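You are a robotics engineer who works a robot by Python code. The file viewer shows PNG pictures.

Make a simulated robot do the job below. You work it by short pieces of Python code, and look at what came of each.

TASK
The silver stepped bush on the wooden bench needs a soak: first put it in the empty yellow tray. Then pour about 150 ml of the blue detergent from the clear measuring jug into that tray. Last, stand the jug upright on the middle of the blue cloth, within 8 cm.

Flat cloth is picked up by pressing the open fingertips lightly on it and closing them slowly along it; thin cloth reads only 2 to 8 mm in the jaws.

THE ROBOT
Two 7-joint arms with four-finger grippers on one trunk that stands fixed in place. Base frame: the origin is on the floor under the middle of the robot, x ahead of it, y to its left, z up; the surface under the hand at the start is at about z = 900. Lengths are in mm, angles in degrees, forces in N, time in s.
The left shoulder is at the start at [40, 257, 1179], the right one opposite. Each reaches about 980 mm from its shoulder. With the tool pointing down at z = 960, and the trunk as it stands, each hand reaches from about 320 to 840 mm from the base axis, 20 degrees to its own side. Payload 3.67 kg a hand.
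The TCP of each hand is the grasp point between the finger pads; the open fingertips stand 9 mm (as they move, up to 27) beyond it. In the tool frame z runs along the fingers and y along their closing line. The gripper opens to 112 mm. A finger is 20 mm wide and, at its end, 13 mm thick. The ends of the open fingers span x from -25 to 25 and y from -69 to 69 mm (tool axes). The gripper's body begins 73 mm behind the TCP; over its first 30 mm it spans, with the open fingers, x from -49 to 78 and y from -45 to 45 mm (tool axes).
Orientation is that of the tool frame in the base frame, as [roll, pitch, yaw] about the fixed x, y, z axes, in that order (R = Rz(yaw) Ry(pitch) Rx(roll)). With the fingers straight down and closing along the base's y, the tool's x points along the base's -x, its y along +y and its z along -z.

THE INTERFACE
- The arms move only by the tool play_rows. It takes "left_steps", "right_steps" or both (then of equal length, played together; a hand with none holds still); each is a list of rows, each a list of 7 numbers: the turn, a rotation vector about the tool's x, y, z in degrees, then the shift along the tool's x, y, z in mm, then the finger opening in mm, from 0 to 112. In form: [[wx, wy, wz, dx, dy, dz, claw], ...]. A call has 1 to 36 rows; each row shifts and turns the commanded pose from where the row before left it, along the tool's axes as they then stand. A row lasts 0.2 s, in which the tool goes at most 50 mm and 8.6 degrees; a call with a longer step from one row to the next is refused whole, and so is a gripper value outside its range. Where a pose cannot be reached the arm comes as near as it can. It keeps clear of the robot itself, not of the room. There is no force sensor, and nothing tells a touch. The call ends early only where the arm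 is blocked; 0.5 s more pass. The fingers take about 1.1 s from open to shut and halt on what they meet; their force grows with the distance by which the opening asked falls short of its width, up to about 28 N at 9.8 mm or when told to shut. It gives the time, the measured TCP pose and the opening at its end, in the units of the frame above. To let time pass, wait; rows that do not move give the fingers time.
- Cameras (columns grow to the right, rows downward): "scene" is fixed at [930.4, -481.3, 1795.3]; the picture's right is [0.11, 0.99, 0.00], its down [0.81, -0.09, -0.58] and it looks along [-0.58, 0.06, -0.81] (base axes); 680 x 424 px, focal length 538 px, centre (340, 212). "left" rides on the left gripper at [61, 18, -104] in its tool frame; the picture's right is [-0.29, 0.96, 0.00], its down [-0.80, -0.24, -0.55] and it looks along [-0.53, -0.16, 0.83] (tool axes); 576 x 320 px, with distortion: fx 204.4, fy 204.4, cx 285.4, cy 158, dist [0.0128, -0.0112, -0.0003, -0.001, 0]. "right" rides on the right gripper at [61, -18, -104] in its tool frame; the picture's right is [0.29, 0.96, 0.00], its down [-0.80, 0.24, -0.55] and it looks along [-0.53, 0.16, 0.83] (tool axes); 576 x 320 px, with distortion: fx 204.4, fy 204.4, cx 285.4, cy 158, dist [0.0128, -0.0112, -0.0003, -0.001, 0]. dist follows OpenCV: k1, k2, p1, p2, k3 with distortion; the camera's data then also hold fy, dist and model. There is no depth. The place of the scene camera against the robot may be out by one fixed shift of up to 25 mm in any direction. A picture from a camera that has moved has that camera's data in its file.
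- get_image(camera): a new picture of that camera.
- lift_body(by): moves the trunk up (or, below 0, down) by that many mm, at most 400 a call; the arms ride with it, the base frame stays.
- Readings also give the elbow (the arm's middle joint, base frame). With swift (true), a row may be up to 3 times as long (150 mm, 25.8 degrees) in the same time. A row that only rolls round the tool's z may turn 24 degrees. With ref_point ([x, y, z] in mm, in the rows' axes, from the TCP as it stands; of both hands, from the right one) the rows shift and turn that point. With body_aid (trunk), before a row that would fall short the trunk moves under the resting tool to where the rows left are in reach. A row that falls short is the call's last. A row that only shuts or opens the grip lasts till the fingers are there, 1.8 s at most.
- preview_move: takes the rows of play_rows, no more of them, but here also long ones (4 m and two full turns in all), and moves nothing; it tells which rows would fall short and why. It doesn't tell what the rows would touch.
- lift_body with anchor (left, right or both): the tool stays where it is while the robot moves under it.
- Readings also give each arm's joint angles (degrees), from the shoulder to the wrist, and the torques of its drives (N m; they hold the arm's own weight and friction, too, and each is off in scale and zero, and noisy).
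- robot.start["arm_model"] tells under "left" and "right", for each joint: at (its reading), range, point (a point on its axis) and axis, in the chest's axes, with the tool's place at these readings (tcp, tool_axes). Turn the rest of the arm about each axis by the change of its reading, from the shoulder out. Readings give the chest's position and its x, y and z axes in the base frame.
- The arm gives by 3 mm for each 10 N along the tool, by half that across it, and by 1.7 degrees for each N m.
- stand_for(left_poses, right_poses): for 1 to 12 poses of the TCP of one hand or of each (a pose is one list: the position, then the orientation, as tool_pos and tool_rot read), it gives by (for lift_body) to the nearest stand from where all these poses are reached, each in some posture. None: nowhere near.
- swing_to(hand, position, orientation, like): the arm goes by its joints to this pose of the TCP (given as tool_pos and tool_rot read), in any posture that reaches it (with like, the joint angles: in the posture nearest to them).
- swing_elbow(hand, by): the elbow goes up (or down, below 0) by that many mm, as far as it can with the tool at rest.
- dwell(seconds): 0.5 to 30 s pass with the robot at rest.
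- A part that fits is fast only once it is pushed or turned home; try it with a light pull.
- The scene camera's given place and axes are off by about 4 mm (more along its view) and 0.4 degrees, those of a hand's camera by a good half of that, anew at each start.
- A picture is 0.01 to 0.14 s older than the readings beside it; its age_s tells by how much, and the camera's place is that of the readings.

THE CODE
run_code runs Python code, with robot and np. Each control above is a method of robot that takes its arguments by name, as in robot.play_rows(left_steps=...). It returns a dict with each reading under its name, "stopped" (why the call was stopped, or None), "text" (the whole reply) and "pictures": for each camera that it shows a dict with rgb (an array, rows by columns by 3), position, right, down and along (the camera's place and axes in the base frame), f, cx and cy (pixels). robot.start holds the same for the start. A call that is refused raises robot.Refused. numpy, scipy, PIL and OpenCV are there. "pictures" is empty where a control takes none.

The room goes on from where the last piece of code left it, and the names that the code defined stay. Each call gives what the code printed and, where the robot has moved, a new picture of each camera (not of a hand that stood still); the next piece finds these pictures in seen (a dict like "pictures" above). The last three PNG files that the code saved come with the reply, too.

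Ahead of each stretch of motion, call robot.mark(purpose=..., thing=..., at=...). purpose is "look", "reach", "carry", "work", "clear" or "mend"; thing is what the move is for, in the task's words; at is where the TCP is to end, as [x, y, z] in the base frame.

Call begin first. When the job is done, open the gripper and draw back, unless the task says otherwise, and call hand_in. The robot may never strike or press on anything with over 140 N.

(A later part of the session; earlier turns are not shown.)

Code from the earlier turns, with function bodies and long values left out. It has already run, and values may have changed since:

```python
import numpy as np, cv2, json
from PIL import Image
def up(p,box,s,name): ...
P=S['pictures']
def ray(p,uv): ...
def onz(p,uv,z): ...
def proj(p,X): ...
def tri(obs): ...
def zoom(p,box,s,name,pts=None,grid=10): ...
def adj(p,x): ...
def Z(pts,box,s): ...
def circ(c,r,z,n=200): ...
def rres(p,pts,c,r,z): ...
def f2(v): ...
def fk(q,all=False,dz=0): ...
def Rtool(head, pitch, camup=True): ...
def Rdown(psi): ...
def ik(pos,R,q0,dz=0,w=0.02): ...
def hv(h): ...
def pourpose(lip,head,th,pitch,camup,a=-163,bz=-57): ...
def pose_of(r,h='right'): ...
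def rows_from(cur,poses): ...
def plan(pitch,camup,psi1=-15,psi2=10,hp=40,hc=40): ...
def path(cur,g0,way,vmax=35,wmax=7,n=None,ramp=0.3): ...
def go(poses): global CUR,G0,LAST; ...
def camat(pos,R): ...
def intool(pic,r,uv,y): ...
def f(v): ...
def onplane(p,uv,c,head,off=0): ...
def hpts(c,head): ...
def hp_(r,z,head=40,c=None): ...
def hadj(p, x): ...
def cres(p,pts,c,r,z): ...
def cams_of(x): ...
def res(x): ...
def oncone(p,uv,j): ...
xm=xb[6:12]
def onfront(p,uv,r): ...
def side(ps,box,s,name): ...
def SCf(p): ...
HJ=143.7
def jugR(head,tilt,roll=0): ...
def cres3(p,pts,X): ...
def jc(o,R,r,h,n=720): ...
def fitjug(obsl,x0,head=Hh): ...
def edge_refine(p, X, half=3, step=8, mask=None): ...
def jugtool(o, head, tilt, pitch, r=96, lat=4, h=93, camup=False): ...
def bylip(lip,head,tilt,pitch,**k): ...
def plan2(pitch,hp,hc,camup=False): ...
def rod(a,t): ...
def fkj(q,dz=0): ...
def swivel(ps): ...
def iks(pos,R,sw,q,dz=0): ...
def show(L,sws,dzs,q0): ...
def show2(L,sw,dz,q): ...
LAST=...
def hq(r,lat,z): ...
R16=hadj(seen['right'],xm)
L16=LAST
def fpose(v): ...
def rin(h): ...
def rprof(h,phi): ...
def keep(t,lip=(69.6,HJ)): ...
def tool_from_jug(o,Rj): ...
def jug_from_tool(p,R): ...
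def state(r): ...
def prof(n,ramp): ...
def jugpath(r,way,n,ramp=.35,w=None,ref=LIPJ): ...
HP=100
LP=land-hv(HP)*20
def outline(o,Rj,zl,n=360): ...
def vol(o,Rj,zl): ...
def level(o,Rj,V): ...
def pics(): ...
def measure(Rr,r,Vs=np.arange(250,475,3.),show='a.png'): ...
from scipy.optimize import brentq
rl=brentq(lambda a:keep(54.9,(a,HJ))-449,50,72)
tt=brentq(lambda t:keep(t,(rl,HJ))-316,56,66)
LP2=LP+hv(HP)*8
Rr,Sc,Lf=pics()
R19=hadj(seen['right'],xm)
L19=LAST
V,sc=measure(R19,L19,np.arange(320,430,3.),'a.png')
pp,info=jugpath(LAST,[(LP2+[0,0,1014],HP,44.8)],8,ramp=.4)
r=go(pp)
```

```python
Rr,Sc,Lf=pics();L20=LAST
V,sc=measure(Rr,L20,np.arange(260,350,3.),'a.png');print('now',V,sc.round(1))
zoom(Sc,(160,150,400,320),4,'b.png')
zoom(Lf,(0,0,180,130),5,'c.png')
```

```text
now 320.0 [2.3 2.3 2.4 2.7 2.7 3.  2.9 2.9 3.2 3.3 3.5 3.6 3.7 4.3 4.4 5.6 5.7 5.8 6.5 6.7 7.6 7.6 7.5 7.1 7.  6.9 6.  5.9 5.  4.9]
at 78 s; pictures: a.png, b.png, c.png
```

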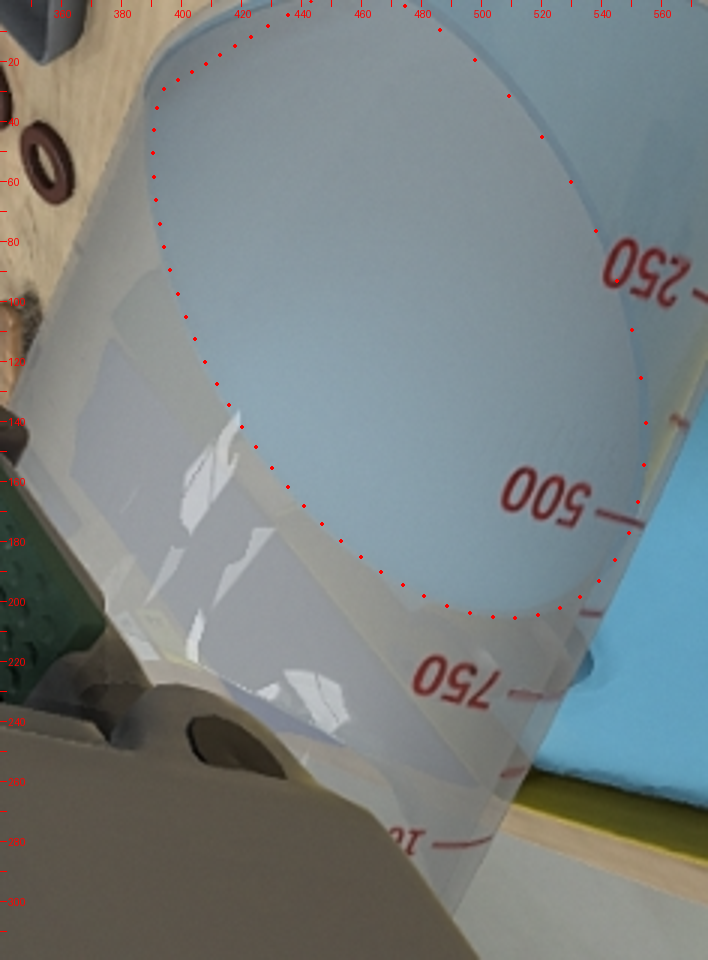

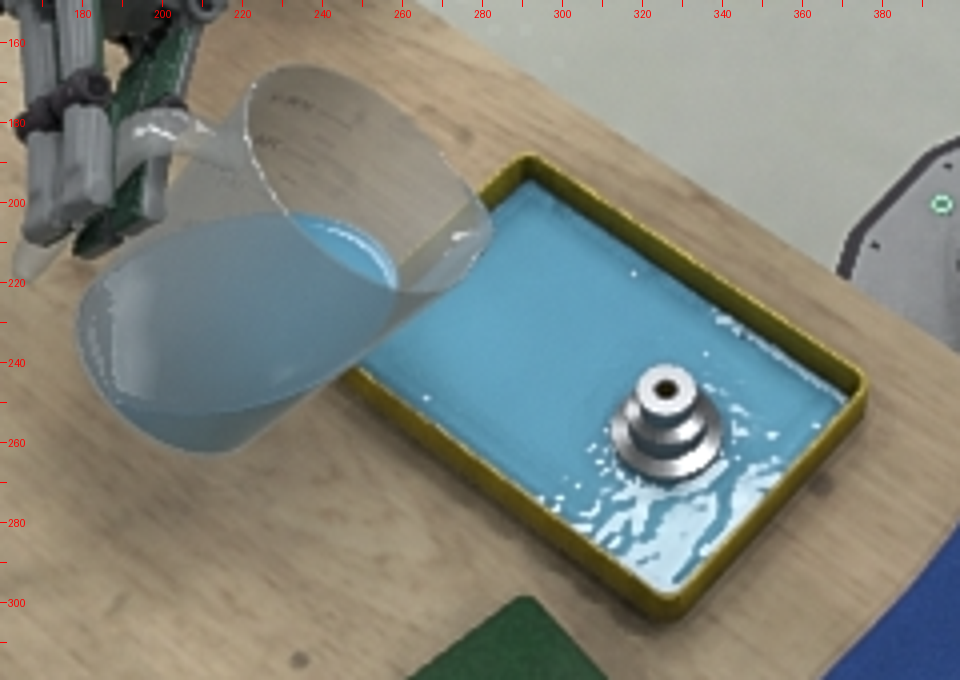

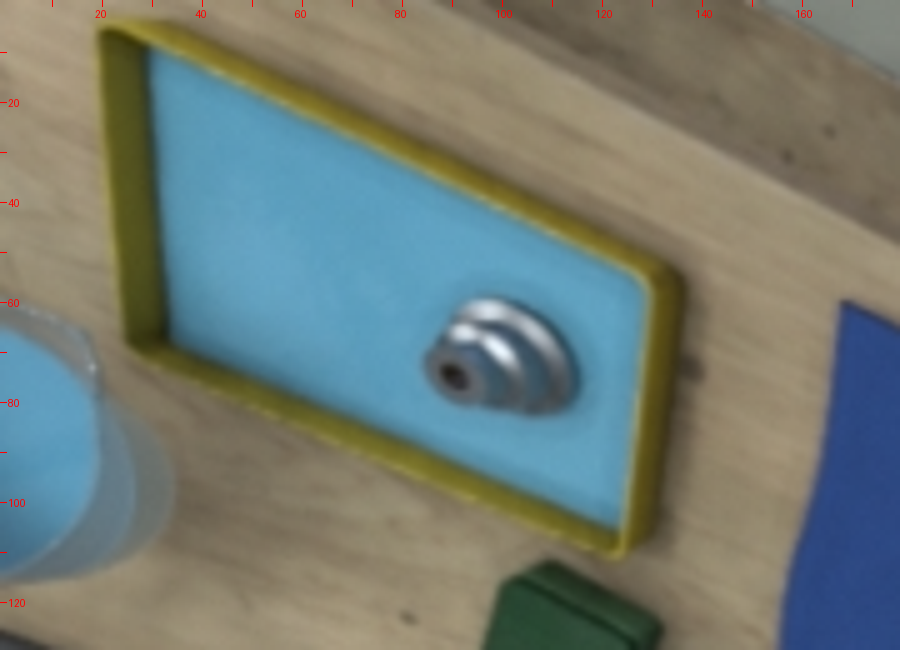

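```python
CC=np.array([662.5,-281.5,0]);CUR=pose_of(LAST)
o,Rj=jug_from_tool(*CUR);print('base centre now',o)
way=[([398,-560,990],HP,22),([480,-450,998],HP,4),([620,-315,975],HP,0),([659,-284.5,940],HP,0),(CC+[0,0,915],HP,0)]
pp,info=jugpath(LAST,way,26,ramp=.28,ref=np.zeros(3));print(info)
print(robot.preview_move(right_steps=rows_from(CUR,pp))['text'])
```

```text
base centre now [ 386.2 -668.4  959.7]
[[ 386.2 -667.4  960.   100.1   44.8  924.9  957.1]
 [ 386.2 -662.7  961.7  100.1   43.8  927.3  960.1]
 [ 386.5 -653.4  965.   100.1   41.6  932.   966.1]
 [ 387.2 -639.2  970.   100.    38.4  939.1  939.1]
 [ 388.7 -620.8  976.1  100.    34.3  948.   948. ]
 [ 391.3 -599.3  982.3  100.    29.7  957.6  957.6]
 [ 395.  -576.2  987.6  100.    25.1  966.4  966.4]
 [ 399.7 -553.3  990.8  100.    20.7  973.1  973.1]
 [ 410.  -530.9  993.1  100.    16.3  979.1  979.1]
 [ 425.8 -509.1  995.2  100.    12.   984.8  984.8]
 [ 444.8 -487.7  996.8  100.     8.2  989.6  989.6]
 [ 464.8 -466.7  997.7  100.     5.3  993.1  993.1]
 [ 483.5 -446.   998.   100.     3.8  994.7  994.8]
 [ 502.3 -425.3  997.3  100.     2.8  994.8  995.5]
 [ 522.5 -404.5  995.5  100.     2.   993.8  995.5]
 [ 543.3 -384.   992.8  100.     1.3  991.7    0. ]
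 [ 564.5 -364.1  989.2  100.     0.7  988.6    0. ]
 [ 585.5 -345.   984.7  100.     0.3  984.4    0. ]
 [ 605.8 -327.1  979.4  100.     0.1  979.3    0. ]
 [ 625.  -310.9  973.   100.     0.   973.     0. ]
 [ 644.4 -295.7  960.3  100.     0.   960.3    0. ]
 [ 656.8 -286.3  945.4  100.     0.   945.4    0. ]
 [ 660.8 -283.   932.4  100.     0.   932.4    0. ]
 [ 662.2 -281.8  921.8  100.     0.   921.8    0. ]
 [ 662.5 -281.5  916.2  100.     0.   916.2    0. ]
 [ 662.5 -281.5  915.   100.     0.   915.     0. ]]
every row is in reach
at 78 s; pictures: scene
```

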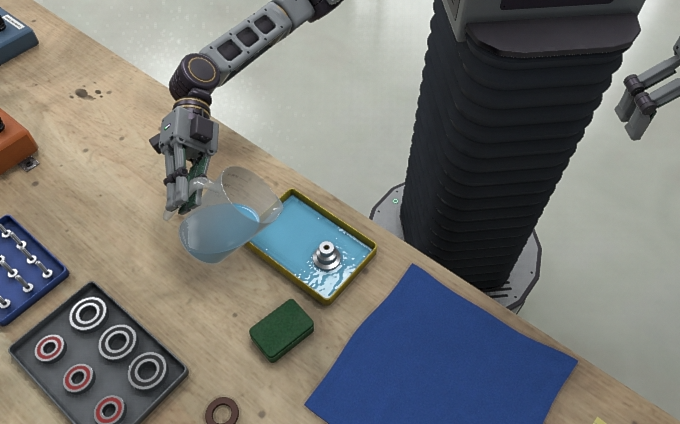

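```python
way=[([388,-642,982],HP,35),([402,-565,998],HP,19),([480,-450,1000],HP,4),([620,-315,975],HP,0),([659,-284.5,940],HP,0),(CC+[0,0,910],HP,0)]
pp,info=jugpath(LAST,way,27,ramp=.28,ref=np.zeros(3));m=info[:,6][info[:,6]>0].min();print('lowest over tray',m);assert m>950
robot.mark(purpose="carry",thing="clear measuring jug",at=list((pp[-1][0]-[0,0,5]).round()))
r=go(pp);print(jug_from_tool(*pose_of(r))[0],state(r),r['right_joint torques'],r['right_elbow'])
```

```text
lowest over tray 948.0689229893005
Traceback (most recent call last):
  File "code61", line 3, in <module>
    pp,info=jugpath(LAST,way,27,ramp=.28,ref=np.zeros(3));m=info[:,6][info[:,6]>0].min();print('lowest over tray',m);assert m>950
                                                                                                                            ^^^^^
AssertionError
at 78 s; pictures: none, as the robot has not moved
```

```python
print(info[:12])
assert info[7:16,5].min()>968   # over the bush
robot.mark(purpose="carry",thing="clear measuring jug",at=list((pp[-1][0]-[0,0,5]).round()))
r=go(pp);print(jug_from_tool(*pose_of(r))[0],state(r),r['right_joint torques'],r['right_elbow'])
```

```text
[[ 386.2 -667.8  960.3  100.1   44.8  925.2  957.4]
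 [ 386.3 -665.2  963.4  100.1   43.6  929.   961.9]
 [ 386.6 -659.6  969.4  100.    41.2  936.6  970.9]
 [ 387.3 -650.2  977.4  100.    37.6  947.   948.1]
 [ 388.6 -636.2  984.2  100.    33.4  956.8  956.8]
 [ 391.2 -616.3  990.2  100.    28.6  966.4  966.4]
 [ 395.5 -592.1  995.2  100.    23.7  975.2  975.2]
 [ 401.3 -567.5  997.9  100.    19.4  981.4  981.4]
 [ 410.  -544.4  998.6  100.    15.7  985.2  985.2]
 [ 423.1 -521.6  999.2  100.    12.   988.8  988.8]
 [ 439.3 -499.2  999.6  100.     8.8  992.   992. ]
 [ 457.1 -477.3  999.9  100.     6.1  994.5  994.5]]
t 83.8 n 27 stopped None pos [ 673.3 -377.3 1004.5] err [1.3 0.3 2.4] rot err [ 0.3 -0.1 -0.1] w 9.9 q [-2.1, 30.6, -0.1, 102.8, 34.9, -26.4, -2.8] chest [5.8, -1.9, 1344.3]
[ 664.5 -281.5  912. ] (array([ 652.2, -211. , 1055.4]), array([99.7,  0.2, -0.1])) [17.15, 8.76, 7.3, 14.14, 0.64, 2.75, 0.36] [60.2, -434.5, 1041.4]
at 84 s; pictures: scene, right
```

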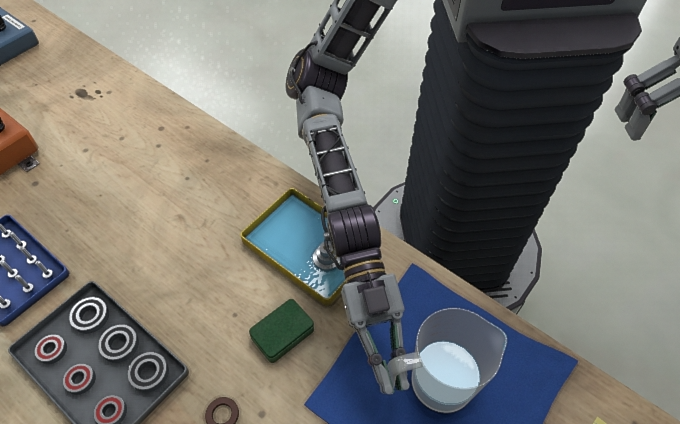

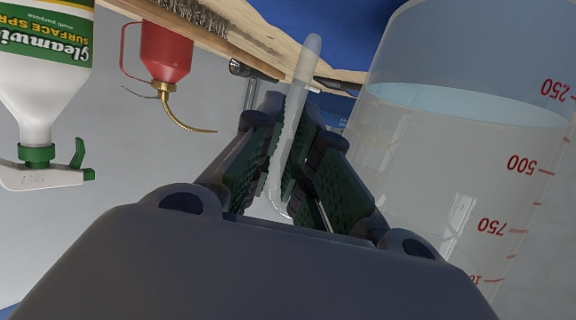

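```python
R21=hadj(seen['right'],xm);L21=LAST
CUR=pose_of(LAST)
r=go(path(CUR,0,[(CUR[0]+[0,0,-8.5],CUR[1],0)],n=4,ramp=.4));print(jug_from_tool(*pose_of(r))[0],state(r),r['right_joint torques'])
```

```text
t 85.5 n 4 stopped None pos [ 673.2 -376.   998.5] err [-0.1  1.3  2.5] rot err [-0.5 -0.4  0.6] w 9.9 q [-2.1, 30.9, -0.6, 101.7, 36.1, -24.9, -3.1] chest [6.5, -2.3, 1344.3]
[ 664.4 -279.   907.3] (array([ 651.1, -210.5, 1051.6]), array([100. ,  -0.5,  -0.5])) [15.48, 8.13, 5.14, 11.67, 0.58, 2.08, 0.09]
at 86 s; pictures: scene, right
```

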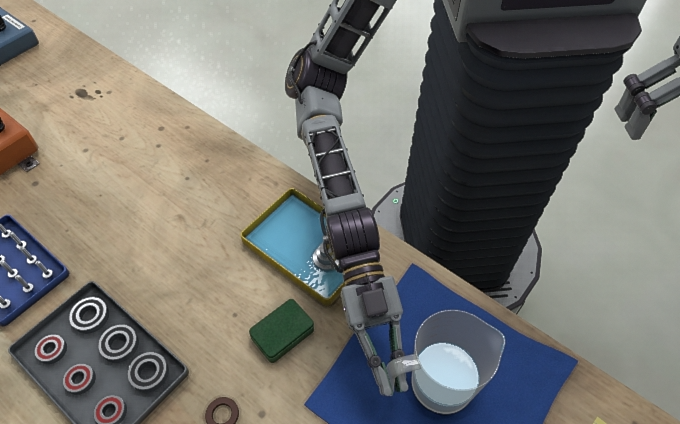

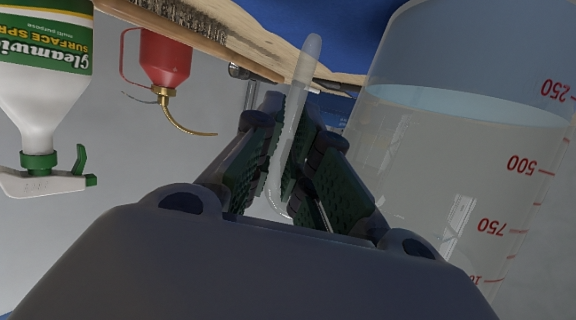

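```python
R22=hadj(seen['right'],xm);L22=LAST
CUR=pose_of(LAST);p0,R0=CUR;zt=R0[:,2];out_=-hv(HP)
p1=p0+[0,0,-1.2];p2=p1+out_*3
end=p2-zt*85+out_*15+[0,0,85]
robot.mark(purpose="clear",thing="clear measuring jug",at=list(end.round()))
poses=[(p1,R0,0),(p1,R0,16),(p2,R0,26),(p2,R0,26)]+path((p2,R0),26,[(p2-zt*25,R0,26),(p2-zt*52,R0,26),(p2-zt*75+out_*5+[0,0,25],R0,45),(end,R0,90)],vmax=20)
print(robot.preview_move(right_steps=rows_from(CUR,poses))['text'])
r=go(poses)
```

```text
every row is in reach
t 90.2 n 17 stopped None pos [ 598.4 -405.  1107.3] err [ 2.2  1.2 -0.4] rot err [ 0.   0.1 -0.3] w 89.8 q [-15.2, 37.7, 14.7, 121.9, 41.4, -35.7, 2.5] chest [6.0, -2.3, 1344.8]
at 90 s; pictures: scene, right
```

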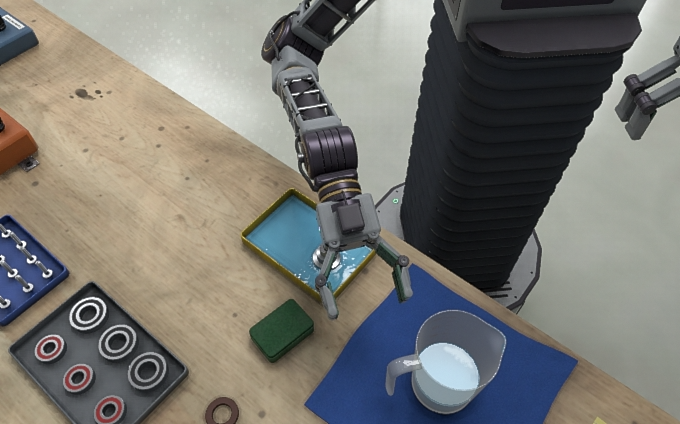

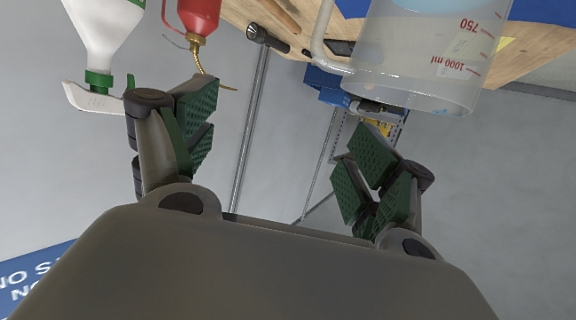

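```python
Rr,Sc,Lf=pics()
o,Rj=jug_from_tool(*pose_of(L22));o=np.r_[o[:2],906]
zoom(Sc,(370,290,530,424),6,'a.png',proj(Sc,np.r_[jc(o,np.eye(3),58,HJ,40),jc(o,np.eye(3),49.8,.5,40)]))
print('off the cloth centre',np.linalg.norm(o[:2]-CC[:2]).round(1))
V,sc=measure(R22,L22,np.arange(280,350,2.),'b.png');print('upright level now',V)
V0,sc=measure(R16,L16,np.arange(430,490,2.),'x.png');print('upright level before',V0,'poured',V0-V)
import os;os.remove('x.png')
d=np.abs(Sc['rgb'].astype(int)-P['scene']['rgb'].astype(int)).max(2).clip(0,85)*3
W=np.vstack([np.repeat(d[...,None],3,2).astype(np.uint8),np.array(Image.fromarray(Lf['rgb']).resize((680,378)))]);Image.fromarray(W).save('c.png')
```

```text
off the cloth centre 3.1
upright level now 298.0
upright level before 452.0 poured 154.0
at 90 s; pictures: a.png, b.png, c.png
```

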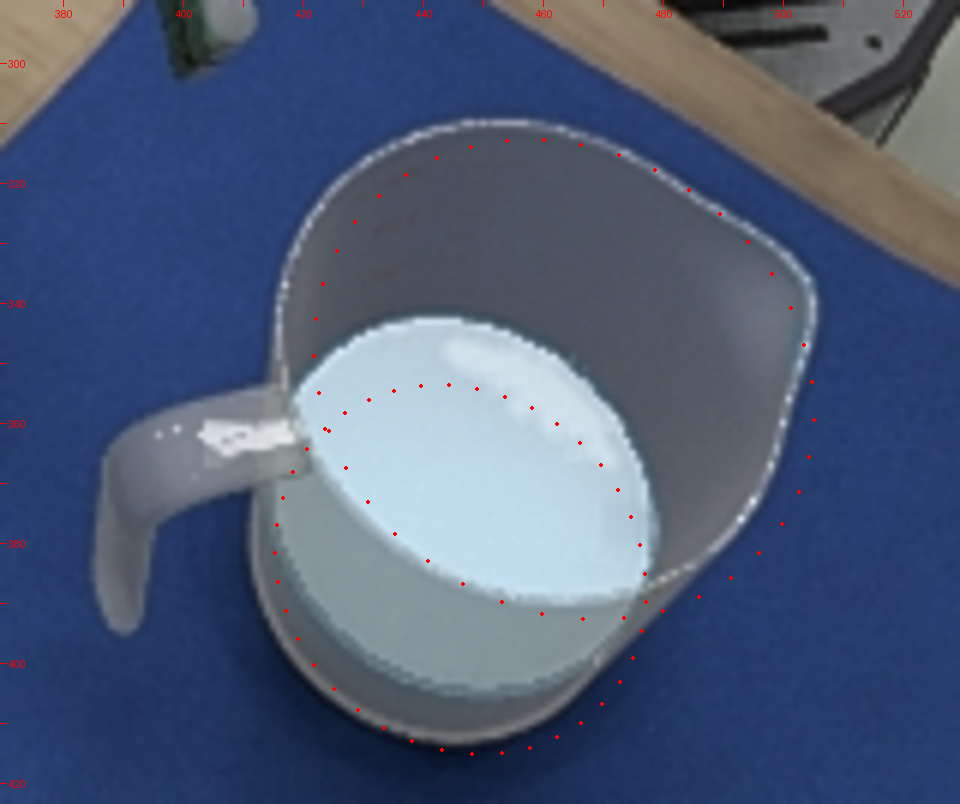

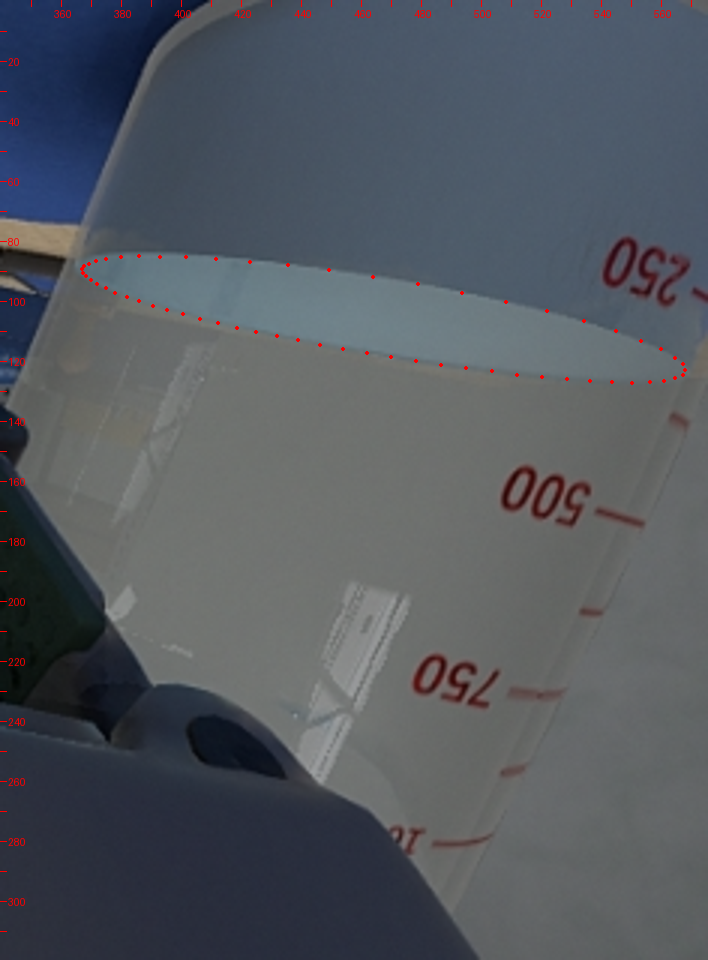

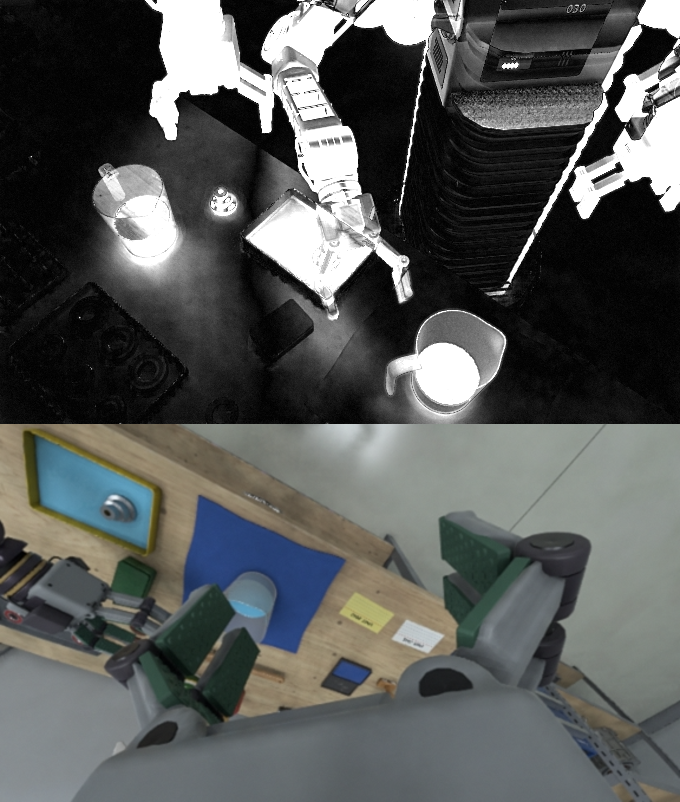

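Request:
hand_in()

```text
Handed in.
```

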